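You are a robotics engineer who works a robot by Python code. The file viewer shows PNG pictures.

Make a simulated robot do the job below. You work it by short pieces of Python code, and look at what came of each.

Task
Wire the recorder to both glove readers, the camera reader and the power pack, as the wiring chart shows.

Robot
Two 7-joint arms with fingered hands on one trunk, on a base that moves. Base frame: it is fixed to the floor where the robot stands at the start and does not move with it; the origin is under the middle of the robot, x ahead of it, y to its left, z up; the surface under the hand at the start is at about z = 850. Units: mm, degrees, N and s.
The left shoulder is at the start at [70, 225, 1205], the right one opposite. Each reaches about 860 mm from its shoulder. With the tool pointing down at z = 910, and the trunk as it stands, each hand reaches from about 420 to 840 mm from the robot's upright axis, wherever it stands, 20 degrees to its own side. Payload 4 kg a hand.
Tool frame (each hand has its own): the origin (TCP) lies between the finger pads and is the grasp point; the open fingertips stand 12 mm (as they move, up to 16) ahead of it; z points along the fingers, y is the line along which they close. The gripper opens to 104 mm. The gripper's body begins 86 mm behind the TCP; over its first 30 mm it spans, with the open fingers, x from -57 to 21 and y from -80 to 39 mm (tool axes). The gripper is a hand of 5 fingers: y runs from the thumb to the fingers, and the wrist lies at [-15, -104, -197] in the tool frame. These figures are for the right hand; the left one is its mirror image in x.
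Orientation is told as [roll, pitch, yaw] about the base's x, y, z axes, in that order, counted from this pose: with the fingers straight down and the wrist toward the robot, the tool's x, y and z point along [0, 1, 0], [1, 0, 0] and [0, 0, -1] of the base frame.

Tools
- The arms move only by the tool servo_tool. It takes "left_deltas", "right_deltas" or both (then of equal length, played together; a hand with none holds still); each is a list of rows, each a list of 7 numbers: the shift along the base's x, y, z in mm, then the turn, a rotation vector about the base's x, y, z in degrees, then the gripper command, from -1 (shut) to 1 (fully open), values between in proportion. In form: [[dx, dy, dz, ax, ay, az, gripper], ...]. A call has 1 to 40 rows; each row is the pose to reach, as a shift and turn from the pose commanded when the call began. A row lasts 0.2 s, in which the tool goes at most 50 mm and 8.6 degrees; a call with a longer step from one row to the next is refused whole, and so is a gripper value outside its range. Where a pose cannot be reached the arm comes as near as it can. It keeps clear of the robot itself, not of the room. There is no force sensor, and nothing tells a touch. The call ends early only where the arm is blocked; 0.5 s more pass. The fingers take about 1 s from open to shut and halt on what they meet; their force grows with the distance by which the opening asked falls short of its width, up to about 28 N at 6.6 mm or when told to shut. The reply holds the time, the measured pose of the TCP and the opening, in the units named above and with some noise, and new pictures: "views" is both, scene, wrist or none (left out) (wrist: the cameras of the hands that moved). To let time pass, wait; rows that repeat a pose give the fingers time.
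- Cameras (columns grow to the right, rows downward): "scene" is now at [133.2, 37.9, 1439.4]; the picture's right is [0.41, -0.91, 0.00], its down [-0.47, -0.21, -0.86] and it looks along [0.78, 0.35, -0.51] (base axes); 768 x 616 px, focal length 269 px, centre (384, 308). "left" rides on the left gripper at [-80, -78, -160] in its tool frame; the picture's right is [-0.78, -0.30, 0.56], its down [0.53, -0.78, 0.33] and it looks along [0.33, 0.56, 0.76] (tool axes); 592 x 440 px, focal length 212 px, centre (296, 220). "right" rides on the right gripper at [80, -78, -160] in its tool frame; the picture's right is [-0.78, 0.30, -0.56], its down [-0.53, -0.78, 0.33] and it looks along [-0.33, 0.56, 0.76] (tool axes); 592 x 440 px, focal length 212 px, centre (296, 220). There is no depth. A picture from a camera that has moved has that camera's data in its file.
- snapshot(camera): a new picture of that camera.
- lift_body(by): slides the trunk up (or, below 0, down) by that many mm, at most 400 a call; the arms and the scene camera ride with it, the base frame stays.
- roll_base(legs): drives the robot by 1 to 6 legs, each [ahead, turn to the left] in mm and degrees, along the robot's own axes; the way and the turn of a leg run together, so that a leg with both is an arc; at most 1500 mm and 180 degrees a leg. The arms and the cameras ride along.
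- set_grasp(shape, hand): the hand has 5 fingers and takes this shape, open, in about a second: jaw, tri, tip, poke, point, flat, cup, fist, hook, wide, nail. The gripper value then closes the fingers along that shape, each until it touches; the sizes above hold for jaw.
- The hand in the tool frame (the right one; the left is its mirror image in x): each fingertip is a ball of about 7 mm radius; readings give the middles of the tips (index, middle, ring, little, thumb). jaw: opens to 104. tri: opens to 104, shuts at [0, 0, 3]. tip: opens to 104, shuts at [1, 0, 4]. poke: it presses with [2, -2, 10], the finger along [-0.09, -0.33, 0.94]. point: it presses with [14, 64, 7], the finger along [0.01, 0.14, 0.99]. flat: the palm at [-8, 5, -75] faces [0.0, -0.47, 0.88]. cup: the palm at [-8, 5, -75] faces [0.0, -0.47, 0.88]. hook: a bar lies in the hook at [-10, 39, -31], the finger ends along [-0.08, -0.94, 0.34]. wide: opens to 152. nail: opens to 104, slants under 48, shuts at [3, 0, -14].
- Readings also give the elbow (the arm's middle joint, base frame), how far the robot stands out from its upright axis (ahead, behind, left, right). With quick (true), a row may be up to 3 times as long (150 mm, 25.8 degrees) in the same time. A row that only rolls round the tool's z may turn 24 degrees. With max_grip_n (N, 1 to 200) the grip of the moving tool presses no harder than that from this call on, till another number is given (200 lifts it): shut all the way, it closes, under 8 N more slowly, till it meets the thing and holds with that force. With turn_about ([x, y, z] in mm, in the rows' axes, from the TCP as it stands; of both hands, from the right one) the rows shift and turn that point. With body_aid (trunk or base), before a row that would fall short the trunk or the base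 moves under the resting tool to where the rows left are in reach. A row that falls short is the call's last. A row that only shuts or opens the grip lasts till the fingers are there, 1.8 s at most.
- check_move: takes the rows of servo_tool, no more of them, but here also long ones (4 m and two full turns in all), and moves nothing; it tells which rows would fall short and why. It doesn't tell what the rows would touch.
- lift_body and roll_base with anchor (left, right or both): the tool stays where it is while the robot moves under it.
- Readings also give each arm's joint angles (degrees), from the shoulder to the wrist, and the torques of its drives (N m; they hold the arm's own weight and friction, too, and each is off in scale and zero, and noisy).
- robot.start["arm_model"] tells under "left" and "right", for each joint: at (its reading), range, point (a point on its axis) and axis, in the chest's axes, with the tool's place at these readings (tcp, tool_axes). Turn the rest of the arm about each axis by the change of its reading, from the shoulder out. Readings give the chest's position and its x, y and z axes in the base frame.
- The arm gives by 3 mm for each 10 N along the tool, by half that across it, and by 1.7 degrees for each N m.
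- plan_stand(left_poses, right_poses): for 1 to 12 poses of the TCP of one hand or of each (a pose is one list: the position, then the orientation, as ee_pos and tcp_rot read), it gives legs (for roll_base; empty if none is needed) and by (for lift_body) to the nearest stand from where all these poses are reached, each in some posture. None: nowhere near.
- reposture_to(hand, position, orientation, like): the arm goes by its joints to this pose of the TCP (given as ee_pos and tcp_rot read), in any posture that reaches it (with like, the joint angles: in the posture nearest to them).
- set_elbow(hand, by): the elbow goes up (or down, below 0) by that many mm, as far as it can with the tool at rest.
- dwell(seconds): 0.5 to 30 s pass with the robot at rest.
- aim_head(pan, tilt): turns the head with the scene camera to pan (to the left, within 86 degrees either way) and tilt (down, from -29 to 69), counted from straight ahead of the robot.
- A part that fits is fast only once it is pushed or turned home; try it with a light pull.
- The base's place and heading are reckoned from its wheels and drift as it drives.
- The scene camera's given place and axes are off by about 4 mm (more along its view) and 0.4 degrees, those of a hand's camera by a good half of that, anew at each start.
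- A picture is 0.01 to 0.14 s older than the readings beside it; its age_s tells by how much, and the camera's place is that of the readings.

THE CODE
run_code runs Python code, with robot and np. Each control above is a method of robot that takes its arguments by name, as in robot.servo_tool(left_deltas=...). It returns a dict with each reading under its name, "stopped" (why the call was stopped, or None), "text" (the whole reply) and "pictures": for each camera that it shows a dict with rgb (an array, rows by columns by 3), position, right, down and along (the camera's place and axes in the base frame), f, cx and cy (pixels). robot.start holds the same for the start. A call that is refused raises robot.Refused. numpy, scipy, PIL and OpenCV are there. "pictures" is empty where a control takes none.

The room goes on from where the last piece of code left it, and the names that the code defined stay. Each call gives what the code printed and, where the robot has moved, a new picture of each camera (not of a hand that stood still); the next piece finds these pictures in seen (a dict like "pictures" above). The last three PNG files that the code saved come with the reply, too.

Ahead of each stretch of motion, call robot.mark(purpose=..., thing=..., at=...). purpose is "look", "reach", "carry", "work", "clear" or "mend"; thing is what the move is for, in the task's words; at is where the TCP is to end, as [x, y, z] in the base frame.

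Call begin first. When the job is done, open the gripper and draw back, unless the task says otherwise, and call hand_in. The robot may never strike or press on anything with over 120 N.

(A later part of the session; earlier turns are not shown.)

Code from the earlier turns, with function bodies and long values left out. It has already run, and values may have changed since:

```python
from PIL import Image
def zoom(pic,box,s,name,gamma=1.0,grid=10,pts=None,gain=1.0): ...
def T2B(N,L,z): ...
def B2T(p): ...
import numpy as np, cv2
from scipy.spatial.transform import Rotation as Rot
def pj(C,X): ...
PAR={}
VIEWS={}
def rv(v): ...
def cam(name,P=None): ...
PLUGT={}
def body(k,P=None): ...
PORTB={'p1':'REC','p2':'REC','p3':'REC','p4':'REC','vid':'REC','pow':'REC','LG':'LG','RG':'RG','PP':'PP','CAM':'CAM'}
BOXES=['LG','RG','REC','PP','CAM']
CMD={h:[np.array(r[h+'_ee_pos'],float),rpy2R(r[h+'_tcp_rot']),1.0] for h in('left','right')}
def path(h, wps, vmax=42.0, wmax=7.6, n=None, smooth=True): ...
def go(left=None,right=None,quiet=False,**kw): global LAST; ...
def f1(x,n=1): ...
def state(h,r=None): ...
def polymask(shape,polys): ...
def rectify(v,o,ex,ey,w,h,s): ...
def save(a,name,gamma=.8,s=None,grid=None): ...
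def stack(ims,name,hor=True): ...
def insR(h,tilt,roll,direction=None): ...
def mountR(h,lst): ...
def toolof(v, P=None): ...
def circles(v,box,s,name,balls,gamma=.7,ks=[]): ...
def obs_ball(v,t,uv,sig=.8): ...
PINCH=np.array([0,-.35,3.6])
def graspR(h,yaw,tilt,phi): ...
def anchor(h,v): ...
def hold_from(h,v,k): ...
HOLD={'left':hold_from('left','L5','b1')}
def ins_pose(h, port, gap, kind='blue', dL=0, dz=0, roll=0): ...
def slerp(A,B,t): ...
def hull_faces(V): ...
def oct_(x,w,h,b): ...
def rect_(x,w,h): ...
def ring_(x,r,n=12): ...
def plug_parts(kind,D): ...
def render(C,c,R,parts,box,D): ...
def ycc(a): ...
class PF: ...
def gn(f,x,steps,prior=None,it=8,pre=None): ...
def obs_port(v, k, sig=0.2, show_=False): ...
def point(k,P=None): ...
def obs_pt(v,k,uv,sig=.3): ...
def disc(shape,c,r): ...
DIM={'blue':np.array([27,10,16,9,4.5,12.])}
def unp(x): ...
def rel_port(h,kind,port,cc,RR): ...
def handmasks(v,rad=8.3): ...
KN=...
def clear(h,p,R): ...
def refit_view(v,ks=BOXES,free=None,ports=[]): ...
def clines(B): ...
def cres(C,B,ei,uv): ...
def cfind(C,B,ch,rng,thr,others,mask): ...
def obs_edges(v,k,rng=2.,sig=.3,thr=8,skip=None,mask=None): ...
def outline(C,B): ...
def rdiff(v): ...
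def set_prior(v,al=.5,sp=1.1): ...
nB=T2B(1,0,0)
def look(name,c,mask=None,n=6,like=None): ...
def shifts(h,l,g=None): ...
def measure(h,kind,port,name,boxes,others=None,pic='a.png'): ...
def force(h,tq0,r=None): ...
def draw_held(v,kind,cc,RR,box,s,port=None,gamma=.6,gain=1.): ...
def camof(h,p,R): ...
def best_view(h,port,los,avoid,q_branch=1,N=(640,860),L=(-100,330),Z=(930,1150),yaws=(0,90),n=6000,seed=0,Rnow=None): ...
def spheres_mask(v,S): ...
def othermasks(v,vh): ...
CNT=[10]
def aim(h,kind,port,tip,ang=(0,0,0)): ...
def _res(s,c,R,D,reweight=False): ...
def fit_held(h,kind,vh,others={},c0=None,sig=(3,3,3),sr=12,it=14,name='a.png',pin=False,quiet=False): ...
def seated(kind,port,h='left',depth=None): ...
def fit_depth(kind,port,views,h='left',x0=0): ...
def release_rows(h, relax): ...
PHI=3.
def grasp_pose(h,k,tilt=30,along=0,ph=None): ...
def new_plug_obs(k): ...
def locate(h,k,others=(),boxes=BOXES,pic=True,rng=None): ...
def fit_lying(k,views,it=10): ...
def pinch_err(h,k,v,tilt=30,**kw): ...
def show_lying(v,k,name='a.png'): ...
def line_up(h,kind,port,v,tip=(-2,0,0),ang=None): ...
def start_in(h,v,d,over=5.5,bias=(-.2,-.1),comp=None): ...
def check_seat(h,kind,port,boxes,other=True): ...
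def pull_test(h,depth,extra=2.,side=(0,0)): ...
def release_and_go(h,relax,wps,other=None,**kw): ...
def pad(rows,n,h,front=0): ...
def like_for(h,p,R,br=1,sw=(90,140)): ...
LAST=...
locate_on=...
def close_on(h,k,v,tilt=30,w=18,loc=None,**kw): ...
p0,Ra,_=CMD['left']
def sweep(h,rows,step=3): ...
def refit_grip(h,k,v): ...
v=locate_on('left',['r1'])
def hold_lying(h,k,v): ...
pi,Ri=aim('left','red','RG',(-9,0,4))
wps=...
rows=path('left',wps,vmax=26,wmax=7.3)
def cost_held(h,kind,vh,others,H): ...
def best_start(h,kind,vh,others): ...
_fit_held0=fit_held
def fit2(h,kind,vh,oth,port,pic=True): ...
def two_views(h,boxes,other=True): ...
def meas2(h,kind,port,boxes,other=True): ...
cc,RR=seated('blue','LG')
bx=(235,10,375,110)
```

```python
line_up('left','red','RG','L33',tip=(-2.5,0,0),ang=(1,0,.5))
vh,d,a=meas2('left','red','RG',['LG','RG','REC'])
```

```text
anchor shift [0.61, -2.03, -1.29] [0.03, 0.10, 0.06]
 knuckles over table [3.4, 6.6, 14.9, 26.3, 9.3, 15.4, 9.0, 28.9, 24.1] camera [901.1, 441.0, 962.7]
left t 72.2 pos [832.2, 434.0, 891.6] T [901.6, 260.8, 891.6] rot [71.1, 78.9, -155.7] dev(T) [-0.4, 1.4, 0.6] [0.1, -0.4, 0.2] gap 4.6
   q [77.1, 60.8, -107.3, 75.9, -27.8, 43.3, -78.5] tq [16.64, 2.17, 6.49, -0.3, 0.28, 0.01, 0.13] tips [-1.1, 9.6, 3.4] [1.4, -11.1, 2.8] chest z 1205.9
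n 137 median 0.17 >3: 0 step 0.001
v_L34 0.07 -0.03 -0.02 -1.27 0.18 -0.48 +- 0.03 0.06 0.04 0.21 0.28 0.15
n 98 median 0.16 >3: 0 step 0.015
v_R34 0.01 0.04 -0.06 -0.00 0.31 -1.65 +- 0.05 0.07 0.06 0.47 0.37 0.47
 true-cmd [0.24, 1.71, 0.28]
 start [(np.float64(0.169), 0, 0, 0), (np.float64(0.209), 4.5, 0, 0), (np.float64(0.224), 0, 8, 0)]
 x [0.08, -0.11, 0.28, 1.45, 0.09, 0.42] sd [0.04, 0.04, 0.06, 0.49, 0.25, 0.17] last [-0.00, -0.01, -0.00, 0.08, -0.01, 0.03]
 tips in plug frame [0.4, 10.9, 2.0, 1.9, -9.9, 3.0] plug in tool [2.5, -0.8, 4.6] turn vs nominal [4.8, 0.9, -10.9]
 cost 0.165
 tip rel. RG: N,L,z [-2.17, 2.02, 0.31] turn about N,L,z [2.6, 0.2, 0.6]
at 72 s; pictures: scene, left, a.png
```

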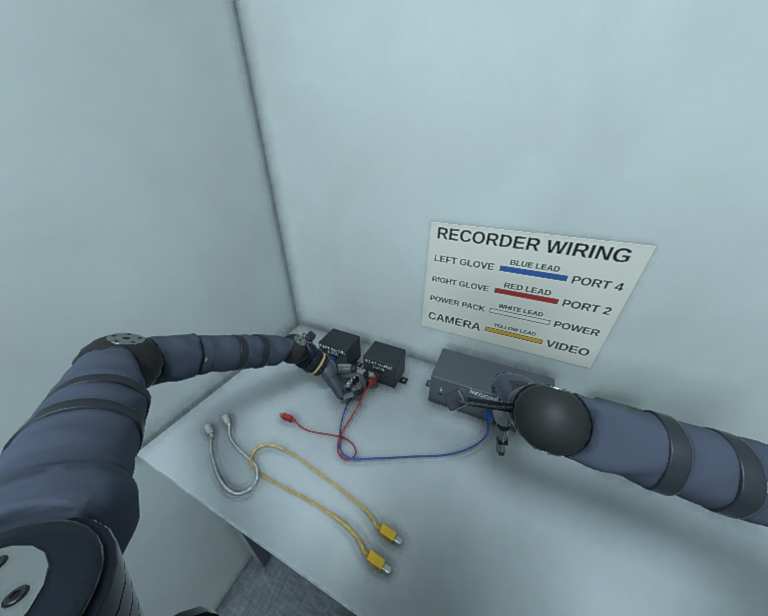

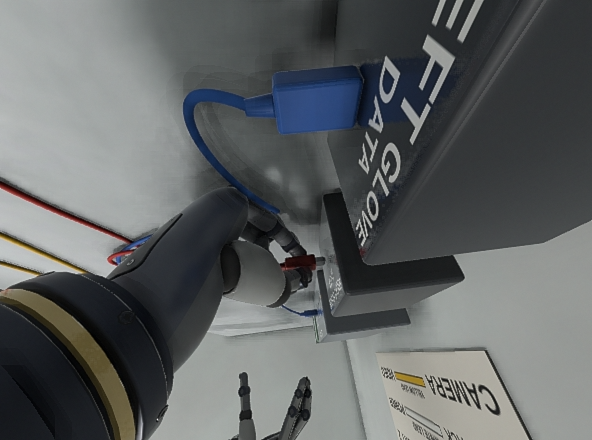

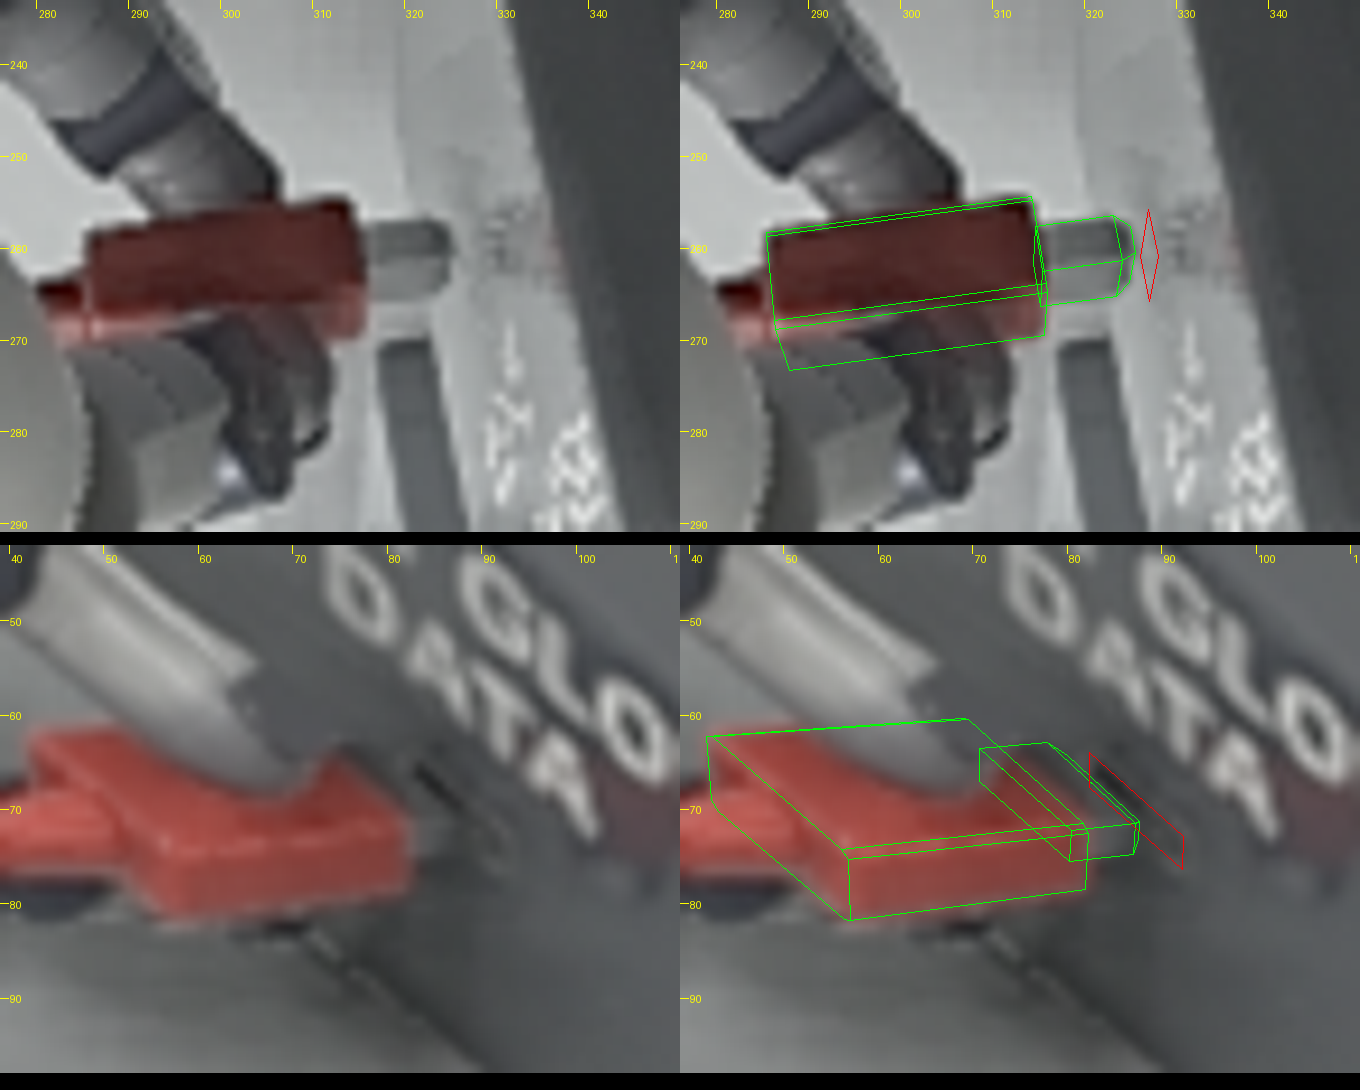

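```python
anchor('left',vh)
go(left=shifts('left',[(.4,-1.2,-.2),(.9,-2.1,-.35)]))
vh,d,a=meas2('left','red','RG',['LG','RG','REC'])
```

```text
anchor shift [0.24, 1.71, 0.28] [0.15, -0.25, 0.16]
left t 72.8 pos [832.3, 431.7, 891.6] T [901.2, 258.6, 891.6] rot [71.0, 78.8, -156.0] dev(T) [-1.9, -0.5, 0.6] [-0.1, -0.0, -0.1] gap 4.6
   q [77.1, 60.7, -107.3, 76.1, -27.9, 42.9, -78.3] tq [17.1, 2.18, 6.53, -0.07, 0.24, 0.0, 0.12] tips [-1.1, 9.6, 3.4] [1.4, -11.1, 2.8] chest z 1205.9
n 143 median 0.22 >3: 1 step 0.007
v_L35 0.02 -0.03 0.05 -0.14 0.78 0.68 +- 0.03 0.06 0.04 0.19 0.24 0.14
n 97 median 0.15 >3: 0 step 0.0
v_R35 0.01 0.04 -0.06 0.02 0.39 -1.73 +- 0.05 0.07 0.06 0.47 0.37 0.47
 true-cmd [-0.99, 0.02, -0.13]
 start [(np.float64(0.169), 0, 0, 0), (np.float64(0.213), 4.5, 0, 0), (np.float64(0.22), 0, 0, 1.2)]
 x [0.06, -0.09, -0.08, -0.04, 0.19, 0.38] sd [0.04, 0.05, 0.06, 0.51, 0.27, 0.17] last [-0.00, -0.01, -0.01, 0.03, 0.00, 0.04]
 tips in plug frame [0.4, 11.0, 2.1, 1.8, -9.8, 3.1] plug in tool [2.5, -0.9, 4.7] turn vs nominal [4.8, 1.1, -10.5]
 cost 0.168
 tip rel. RG: N,L,z [-2.21, -0.22, -0.19] turn about N,L,z [2.6, 0.4, 0.3]
at 73 s; pictures: scene, a.png
```

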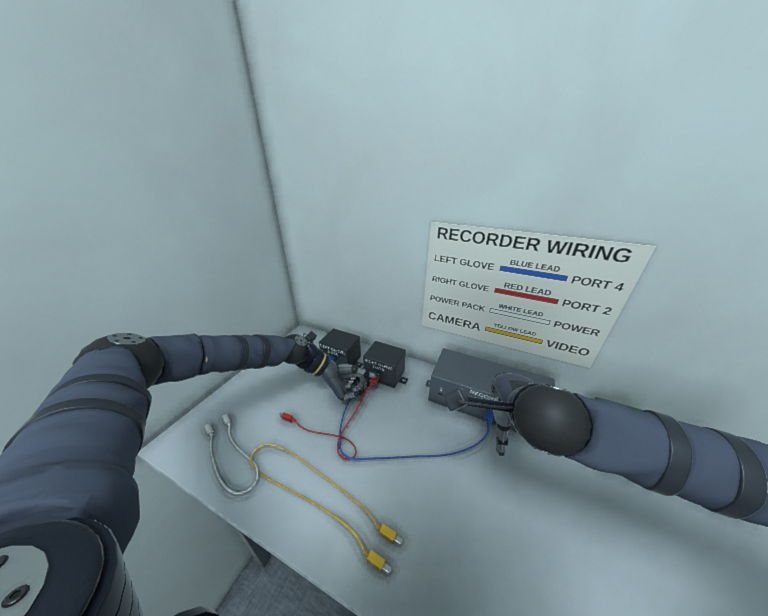

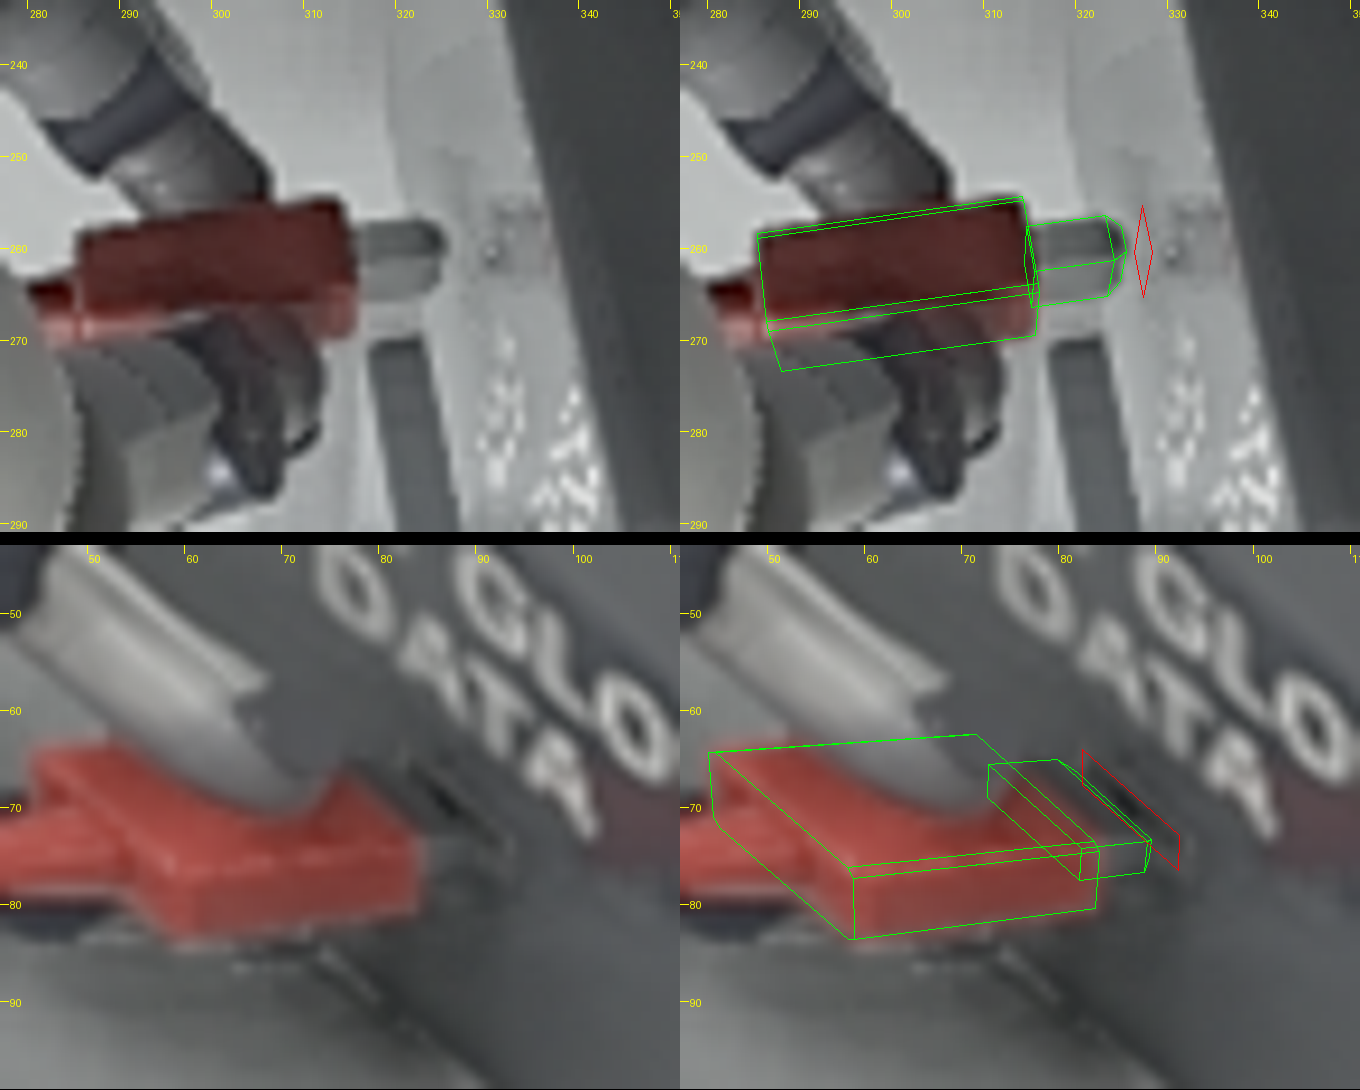

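```python
robot.mark(purpose='work',thing='red plug into the right glove reader',at=(CMD['left'][0]+11*nB).tolist())
start_in('left',vh,d,over=6,bias=(0,-.1),comp=(-.18,.15))
vh,d,a=meas2('left','red','RG',['LG','RG','REC'])
```

```text
anchor shift [-0.99, 0.02, -0.13] [0.04, -0.12, -0.05]
left t 74.4 pos [837.6, 432.8, 890.7] T [906.6, 258.6, 890.7] rot [70.7, 78.5, -156.5] dev(T) [-3.7, 0.1, -0.9] [-0.1, 0.4, -0.3] gap 4.0
   q [76.9, 59.3, -107.0, 73.9, -27.7, 44.2, -78.4] tq [20.31, 1.54, 8.5, -1.07, 0.56, -0.5, 0.19] tips [-1.1, 9.6, 3.4] [3.6, -9.3, 1.6] chest z 1205.9
 force [2.5, 0.6, 2.7]
n 123 median 0.18 >3: 0 step 0.005
v_L36 0.08 -0.03 0.01 -0.98 1.09 0.21 +- 0.03 0.06 0.04 0.19 0.29 0.14
n 99 median 0.16 >3: 2 step 0.0
v_R36 0.02 0.04 -0.06 -0.08 0.23 -1.58 +- 0.05 0.06 0.06 0.48 0.38 0.47
 true-cmd [-2.11, 0.87, -1.55]
 start [(np.float64(0.259), -4.5, 0, 1.2), (np.float64(0.282), -9, 0, 1.2), (np.float64(0.284), 4.5, -8, 1.2)]
 x [-1.53, -0.09, -0.25, 1.15, 0.15, -1.02] sd [0.05, 0.04, 0.06, 0.50, 0.28, 0.16] last [-0.01, -0.00, -0.01, -0.06, 0.06, 0.01]
 tips in plug frame [1.0, 9.9, 2.1, 1.4, -9.6, 3.3] plug in tool [3.6, 0.6, 4.2] turn vs nominal [5.9, 1.3, -16.0]
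 cost 0.189
 tip rel. RG: N,L,z [2.25, -0.39, -0.17] turn about N,L,z [3.8, -4.7, -0.1]
at 74 s; pictures: scene, left, a.png
```

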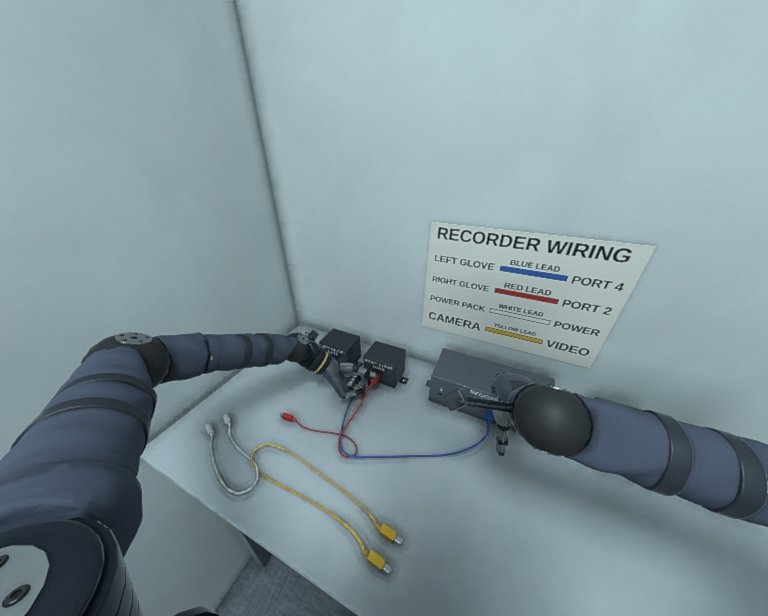

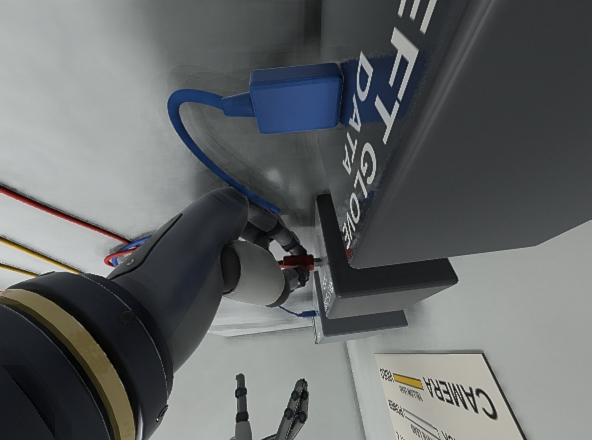

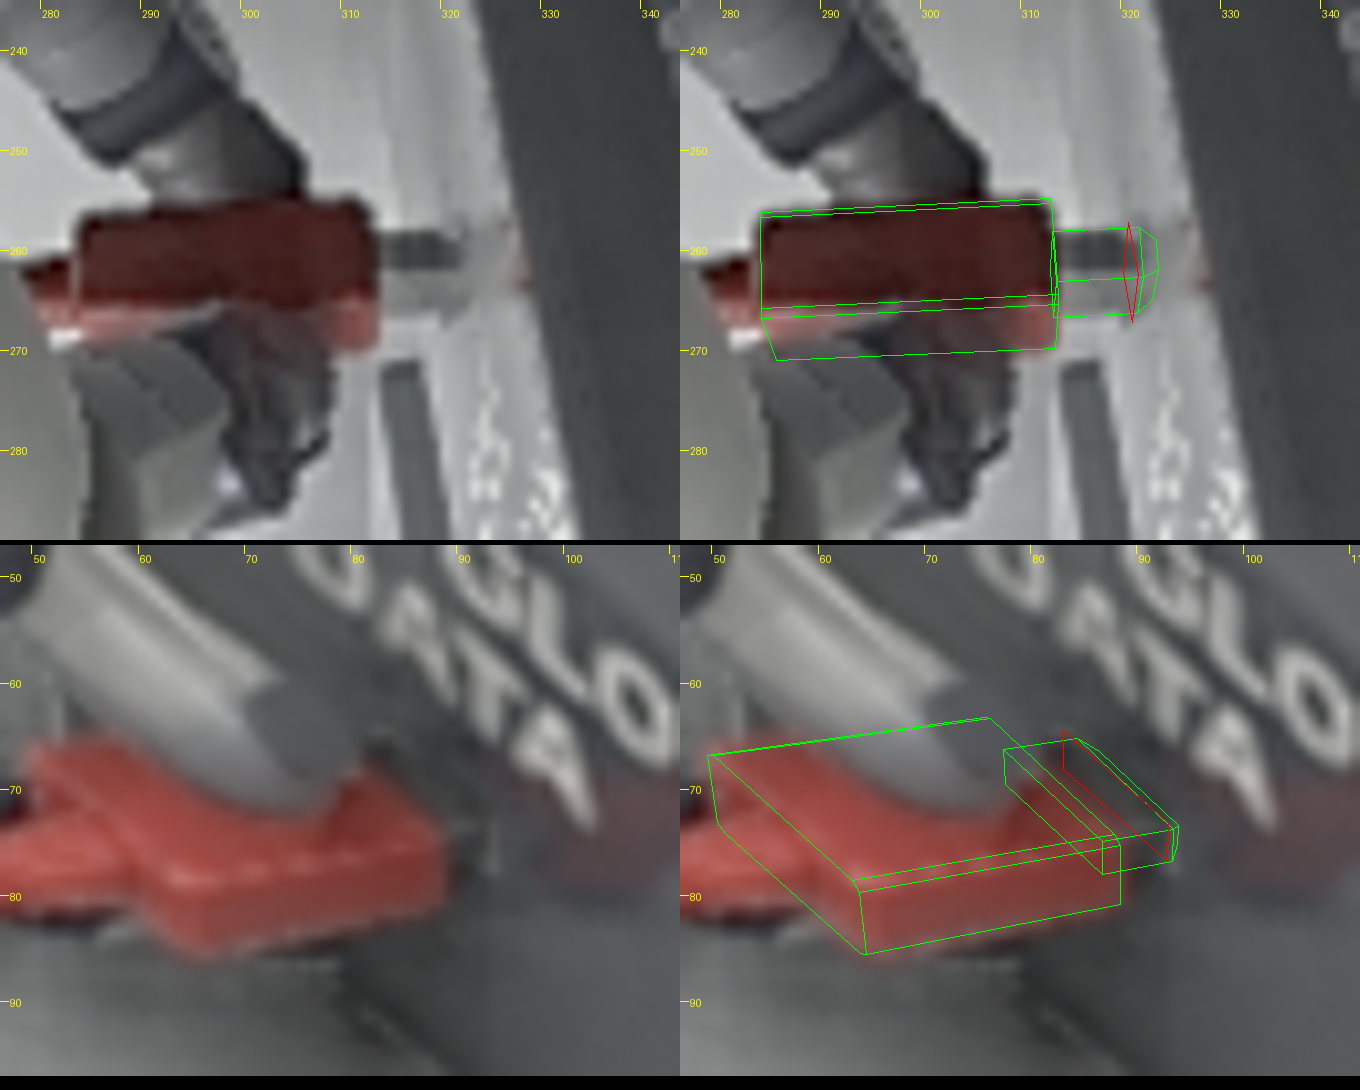

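```python
go(left=shifts('left',[(.8,-.1,1.5),(2.4,-.4,2.3),(4.2,-.7,2.7),(6,-1,3),(7.8,-1.3,3.2),(9.5,-1.6,3.4)]))
vh=check_seat('left','red','RG',['LG','RG','REC'])
```

```text
left t 75.9 pos [842.6, 433.6, 891.4] T [911.7, 258.4, 891.4] rot [69.5, 78.3, -157.9] dev(T) [-8.1, 1.5, -3.6] [0.1, 0.6, -0.5] gap 2.7
   q [77.1, 58.2, -106.8, 72.2, -27.9, 45.4, -77.9] tq [26.05, 0.76, 12.68, -1.95, 1.22, -1.59, 0.25] tips [-1.7, 11.2, 4.4] [5.6, -7.5, 1.4] chest z 1206.2
n 123 median 0.23 >3: 0 step 0.01
v_L37 0.06 0.04 -0.05 -0.23 0.30 0.70 +- 0.03 0.06 0.04 0.18 0.26 0.13
n 98 median 0.2 >3: 1 step 0.006
v_R37 -0.05 0.00 -0.06 -0.21 -0.62 -0.63 +- 0.05 0.06 0.06 0.50 0.40 0.49
 true-cmd [-7.10, 2.69, -3.85] force [8.1, 0.5, 7.4] pushed [15.5, -2.4, 4.1]
 RG: body front from the face -4.58 +-0.09 [1.8, -0.7, 3.2, -0.7, -3.6]
at 76 s; pictures: scene, left, a.png
```

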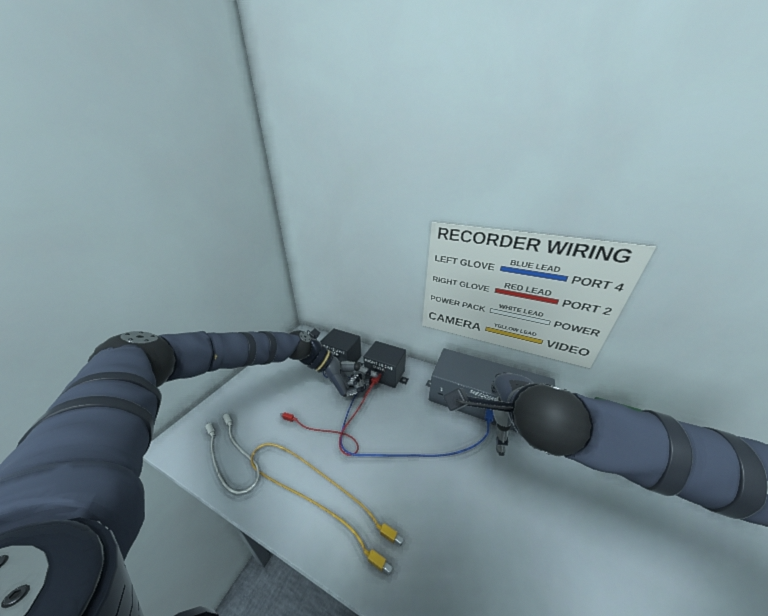

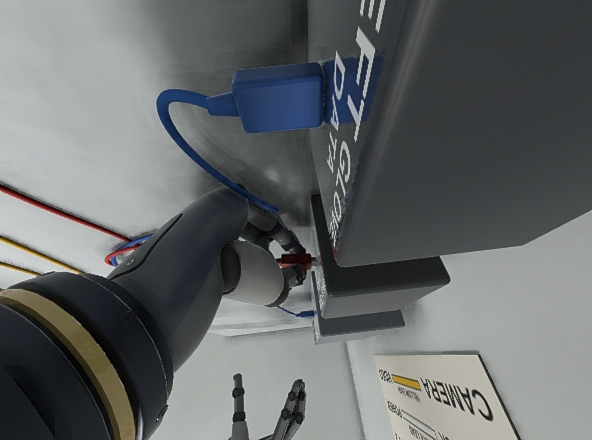

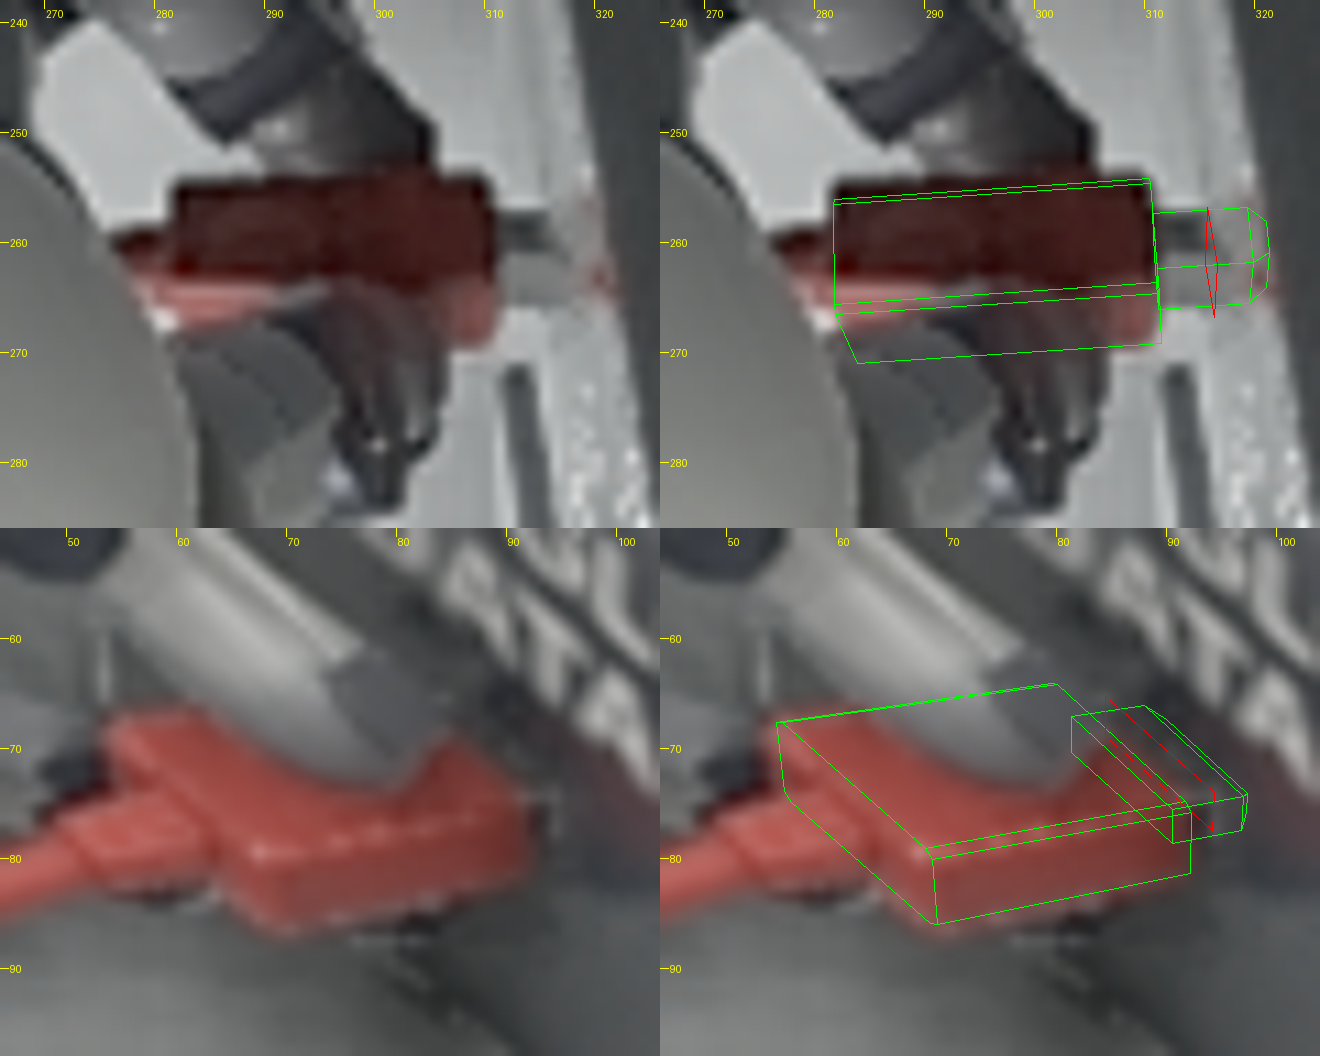

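```python
import inspect
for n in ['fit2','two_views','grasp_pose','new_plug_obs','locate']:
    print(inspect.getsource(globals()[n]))
state('left');state('right')
vh=check_seat('left','red','RG',['RG','LG'] if 'RG' in BOXES else BOXES[:2])
print(BOXES,PORTB,PLUGT)
```

```text
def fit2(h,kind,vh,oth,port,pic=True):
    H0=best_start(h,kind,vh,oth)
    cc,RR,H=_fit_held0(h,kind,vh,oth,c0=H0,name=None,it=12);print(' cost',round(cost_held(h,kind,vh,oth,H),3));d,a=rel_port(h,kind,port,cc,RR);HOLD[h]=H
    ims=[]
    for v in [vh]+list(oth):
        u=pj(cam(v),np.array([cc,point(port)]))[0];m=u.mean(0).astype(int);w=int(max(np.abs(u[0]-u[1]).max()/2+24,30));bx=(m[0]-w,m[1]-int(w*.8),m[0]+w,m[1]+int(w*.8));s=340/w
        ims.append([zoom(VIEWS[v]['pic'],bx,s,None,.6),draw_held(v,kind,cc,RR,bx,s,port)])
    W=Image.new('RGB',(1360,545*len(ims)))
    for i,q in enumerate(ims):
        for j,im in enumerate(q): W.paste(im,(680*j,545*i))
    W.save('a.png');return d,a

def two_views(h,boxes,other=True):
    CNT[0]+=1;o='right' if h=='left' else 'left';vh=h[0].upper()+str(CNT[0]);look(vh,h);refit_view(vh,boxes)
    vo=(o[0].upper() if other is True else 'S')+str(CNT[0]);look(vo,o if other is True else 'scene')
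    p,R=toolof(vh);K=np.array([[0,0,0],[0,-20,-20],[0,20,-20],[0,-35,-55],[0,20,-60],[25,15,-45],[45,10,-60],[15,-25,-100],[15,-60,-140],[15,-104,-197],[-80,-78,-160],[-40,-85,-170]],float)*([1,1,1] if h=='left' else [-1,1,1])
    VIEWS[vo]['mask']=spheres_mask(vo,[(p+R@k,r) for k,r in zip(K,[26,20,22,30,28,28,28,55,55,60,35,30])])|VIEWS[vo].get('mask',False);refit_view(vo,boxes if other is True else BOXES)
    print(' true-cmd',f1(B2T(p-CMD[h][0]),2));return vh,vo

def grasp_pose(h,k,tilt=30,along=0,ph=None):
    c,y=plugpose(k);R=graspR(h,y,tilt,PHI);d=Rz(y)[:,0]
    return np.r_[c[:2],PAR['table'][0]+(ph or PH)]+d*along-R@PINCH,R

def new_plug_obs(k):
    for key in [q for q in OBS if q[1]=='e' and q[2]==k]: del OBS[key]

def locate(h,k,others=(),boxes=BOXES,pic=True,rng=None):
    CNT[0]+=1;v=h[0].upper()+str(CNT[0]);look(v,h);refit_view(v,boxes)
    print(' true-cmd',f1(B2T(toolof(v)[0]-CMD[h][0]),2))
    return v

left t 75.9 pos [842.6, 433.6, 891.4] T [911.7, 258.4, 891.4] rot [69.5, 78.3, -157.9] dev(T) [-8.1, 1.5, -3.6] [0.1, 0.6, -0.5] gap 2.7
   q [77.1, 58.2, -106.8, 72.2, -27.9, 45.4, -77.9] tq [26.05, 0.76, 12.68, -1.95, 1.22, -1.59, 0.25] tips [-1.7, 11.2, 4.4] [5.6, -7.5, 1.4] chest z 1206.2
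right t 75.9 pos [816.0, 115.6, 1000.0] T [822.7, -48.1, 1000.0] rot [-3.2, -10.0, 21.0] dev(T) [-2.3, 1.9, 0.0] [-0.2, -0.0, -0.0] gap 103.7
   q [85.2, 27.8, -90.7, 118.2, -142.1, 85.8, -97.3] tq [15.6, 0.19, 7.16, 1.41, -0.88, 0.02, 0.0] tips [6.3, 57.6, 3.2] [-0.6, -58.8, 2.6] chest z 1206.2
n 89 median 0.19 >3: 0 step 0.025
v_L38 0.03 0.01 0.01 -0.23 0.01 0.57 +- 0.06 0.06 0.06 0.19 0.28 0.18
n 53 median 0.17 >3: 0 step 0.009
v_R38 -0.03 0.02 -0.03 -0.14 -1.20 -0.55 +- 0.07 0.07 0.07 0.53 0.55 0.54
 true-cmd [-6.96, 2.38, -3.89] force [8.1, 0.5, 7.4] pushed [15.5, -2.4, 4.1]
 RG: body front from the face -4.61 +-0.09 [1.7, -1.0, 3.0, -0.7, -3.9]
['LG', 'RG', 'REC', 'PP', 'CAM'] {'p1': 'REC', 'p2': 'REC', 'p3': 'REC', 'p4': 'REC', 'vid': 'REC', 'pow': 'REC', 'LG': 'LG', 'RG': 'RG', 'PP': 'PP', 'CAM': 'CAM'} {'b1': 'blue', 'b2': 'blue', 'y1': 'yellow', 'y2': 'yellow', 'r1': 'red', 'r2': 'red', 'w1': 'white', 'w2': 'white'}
at 76 s; pictures: a.png
```

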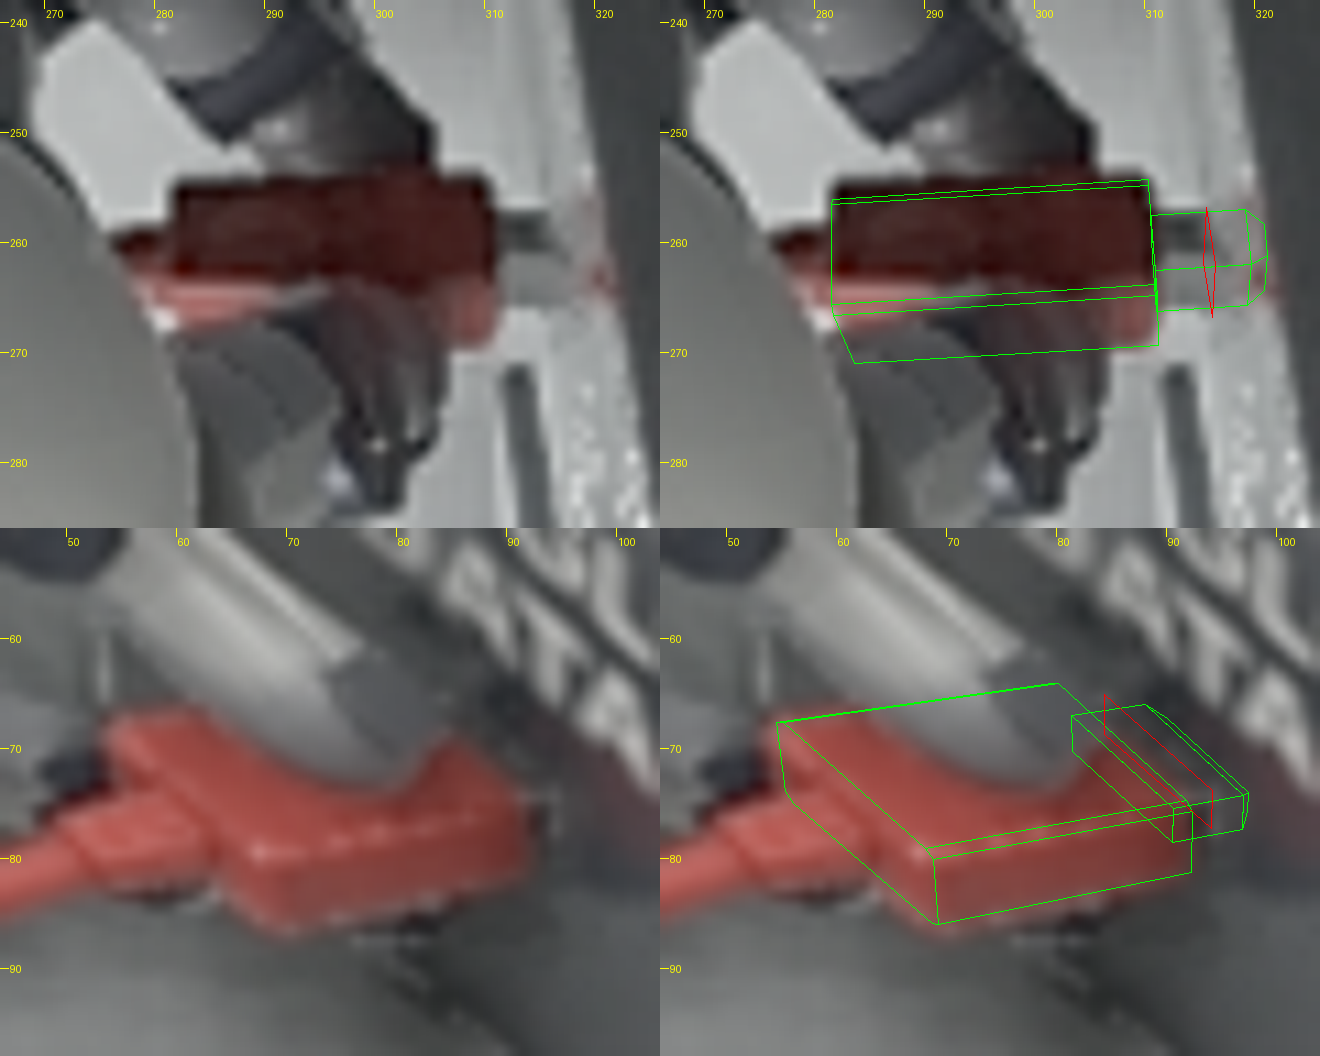

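```python
Hkeep=HOLD['left']
vo='R'+vh[1:]
d,a=fit2('left','red',vh,{vo:othermasks(vo,vh)},'RG')
p,R=toolof(vh)
print('tips T',f1(B2T(VIEWS[vh]['tips'][0]@R.T+p)),f1(B2T(VIEWS[vh]['tips'][4]@R.T+p)),'port',f1(B2T(point('RG'))))
print('all tips',LAST['left_fingertips'])
Rn=insR('left',30,90-PHI)
print('hand vs nominal about N,L,z',f1(B2T(Rot.from_matrix(R@Rn.T).as_rotvec(degrees=True))))
clear('left',p,R)
print(KN,PINCH)
print(LAST['text'])
```

```text
start [(np.float64(0.365), 14, -8, 1.2), (np.float64(0.369), 9, -8, 1.2), (np.float64(0.371), 0, 0, 1.2)]
 x [-1.08, 2.15, 1.04, -0.53, -0.30, -1.94] sd [0.08, 0.05, 0.08, 0.68, 0.29, 0.22] last [-0.06, 0.07, 0.02, -0.13, -0.07, 0.11]
 tips in plug frame [5.0, 7.8, -0.0, -1.3, -11.4, 1.3] plug in tool [3.7, 3.8, 2.7] turn vs nominal [4.5, -7.5, -4.4]
 cost 0.298
 tip rel. RG: N,L,z [5.07, 4.05, -6.83] turn about N,L,z [3.2, 7.4, 8.3]
tips T [914.3, 256.0, 879.5] [910.4, 255.5, 899.4] port [927.5, 254.2, 891.9]
all tips [[-1.7, 11.2, 4.4], [8.4, -2.4, -58.5], [25.2, -3.8, -66.1], [37.0, -4.4, -70.5], [5.6, -7.5, 1.4]]
hand vs nominal about N,L,z [-5.0, 11.6, 1.5]
 knuckles over table [3.7, 7.0, 15.3, 26.7, 9.9, 16.1, 9.7, 29.7, 24.2] camera [913.6, 440.4, 963.8]
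[[ -6.  39. -27.]
 [ 11.  39. -27.]
 [ 28.  34. -30.]
 [ 43.  26. -40.]
 [ 11.  39. -68.]
 [ 28.  36. -68.]
 [-11.  35. -68.]
 [ 45.  26. -75.]
 [  0.  17.   4.]] [ 0.  -0.3  3.6]
time: 75.9
left_ee_pos: [842.6, 433.6, 891.4]
left_tcp_rot: [69.5, 78.3, -157.9]
left_finger_gap: 2.7
left_shape: tip
left_fingertips: [[-1.7, 11.2, 4.4], [8.4, -2.4, -58.5], [25.2, -3.8, -66.1], [37.0, -4.4, -70.5], [5.6, -7.5, 1.4]]
left_joint angles: [77.1, 58.2, -106.8, 72.2, -27.9, 45.4, -77.9]
left_joint torques: [26.05, 0.76, 12.68, -1.95, 1.22, -1.59, 0.25]
left_elbow: [448.6, 566.8, 1157.0]
right_ee_pos: [816.0, 115.6, 1000.0]
right_tcp_rot: [-3.2, -10.0, 21.0]
right_finger_gap: 103.7
right_shape: jaw
right_fingertips: [[6.3, 57.6, 3.2], [-11.2, 59.2, 4.0], [-28.1, 59.6, -0.4], [-42.1, 56.6, -19.5], [-0.6, -58.8, 2.6]]
right_joint angles: [85.2, 27.8, -90.7, 118.2, -142.1, 85.8, -97.3]
right_joint torques: [15.6, 0.19, 7.16, 1.41, -0.88, 0.02, 0.0]
right_elbow: [739.8, -241.7, 1182.8]
left joints allow a turn about the tool's z of: [70.0, -50.0]
trunk travel left (down, up): [-700.0, 240.0]
robot x, y, heading: [300.7, 36.0, 11.9]
stands out: [623.0, 270.0, 565.0, 420.0]
chest position: [301.0, 32.8, 1206.2]
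chest axes: [[0.9782, 0.2075, 0.0014], [-0.2075, 0.9782, -0.0007], [-0.0015, 0.0004, 1.0]]
head pan, tilt: [24.4, 31.0]
at 76 s; pictures: a.png
```

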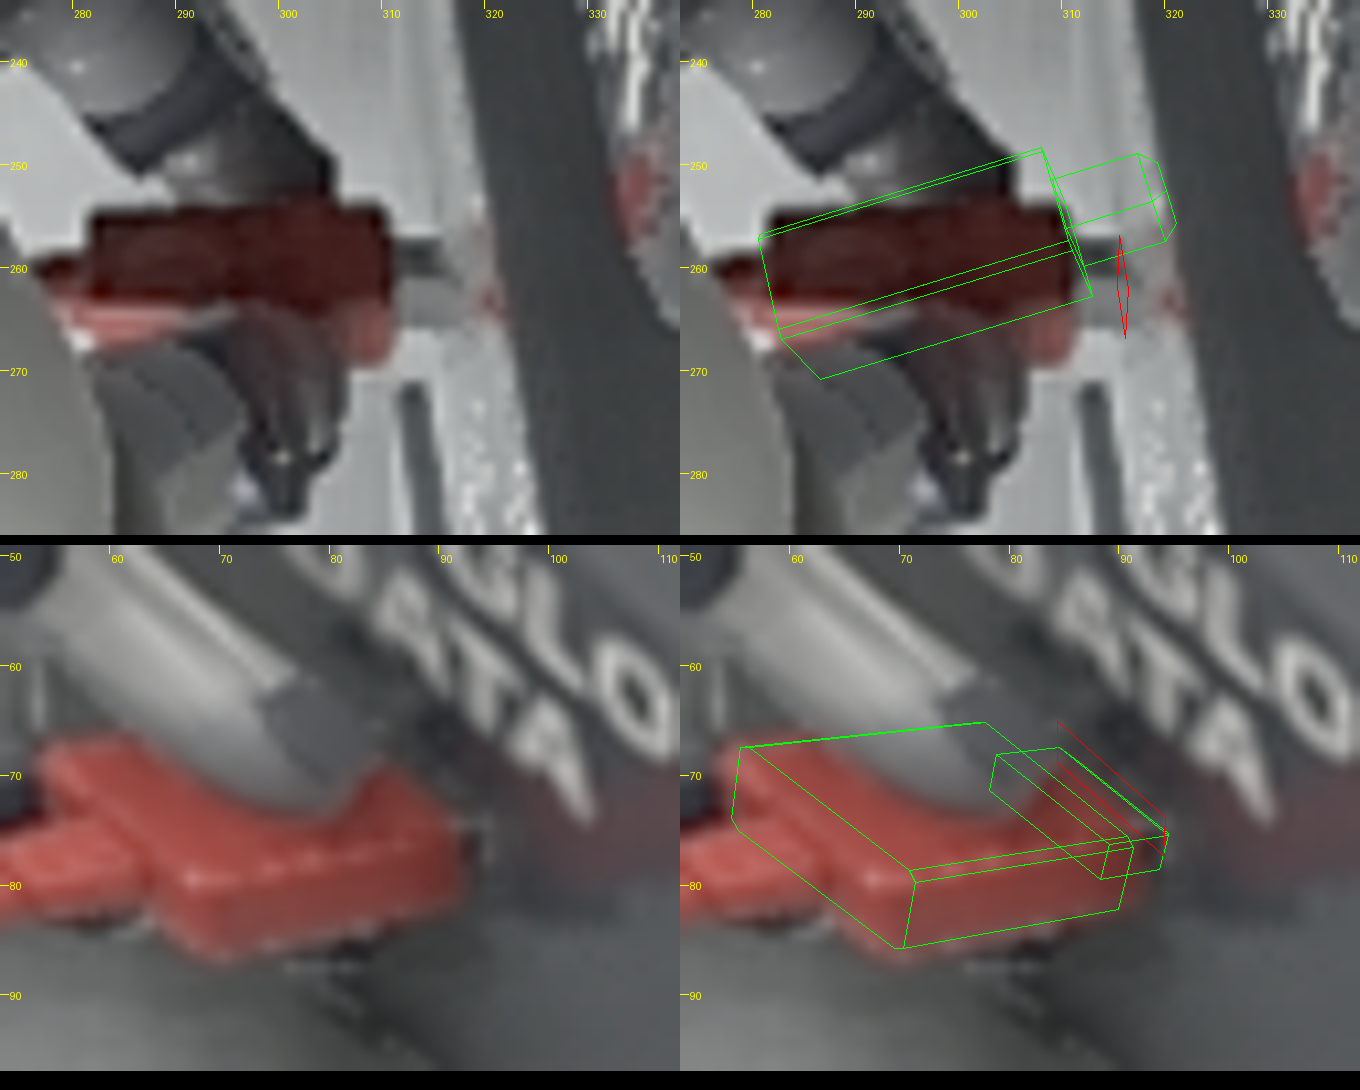

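```python
def free_fit(h,kind,port,vh,vo,x0):
    c,Rw=seated(kind,port,h);p,R=toolof(vh);c=c+Rw[:,0]*x0
    oth={vo:othermasks(vo,vh)};out=[]
    for a in(-8,-4,0,4,8):
        for b in(-4,0,4):
            RR=Rw@rv([0,b,a]);tip=c+Rw[:,0]*(DIM[kind][0]/2-x0);cc=tip-RR[:,0]*(DIM[kind][0]/2-x0)
            H=(R.T@(cc-p),R.T@RR);out.append((cost_held(h,kind,vh,oth,H),a,b,H))
    out.sort(key=lambda o:o[0]);print([(round(o[0],3),)+o[1:3] for o in out[:3]])
    cc,RR,H=_fit_held0(h,kind,vh,oth,c0=out[0][3],name=None,it=12);HOLD[h]=H
    d,a=rel_port(h,kind,port,cc,RR);ims=[]
    for v in(vh,vo):
        m=pj(cam(v),cc)[0].astype(int);bx=(m[0]-30,m[1]-24,m[0]+30,m[1]+24);ims.append([zoom(VIEWS[v]['pic'],bx,11,None,.6),draw_held(v,kind,cc,RR,bx,11,port)])
    W=Image.new('RGB',(1320,1056))
    for i,q in enumerate(ims):
        for j,im in enumerate(q): W.paste(im,(660*j,528*i))
    W.save('a.png');return d,a
d,a=free_fit('left','red','RG',vh,vo,-4.6)
```

```text
[(np.float64(0.257), -8, 0), (np.float64(0.309), -8, -4), (np.float64(0.322), -8, 4)]
 x [-0.21, 0.28, -0.20, 3.02, 0.97, 1.05] sd [0.05, 0.06, 0.08, 0.65, 0.29, 0.22] last [0.01, 0.01, 0.03, 0.18, -0.02, -0.08]
 tips in plug frame [3.4, 10.2, 1.5, 1.9, -10.1, 2.1] plug in tool [5.0, 2.8, 3.1] turn vs nominal [5.1, 1.8, -18.6]
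 tip rel. RG: N,L,z [4.63, -0.57, -0.06] turn about N,L,z [3.1, -7.0, -0.8]
at 76 s; pictures: a.png
```

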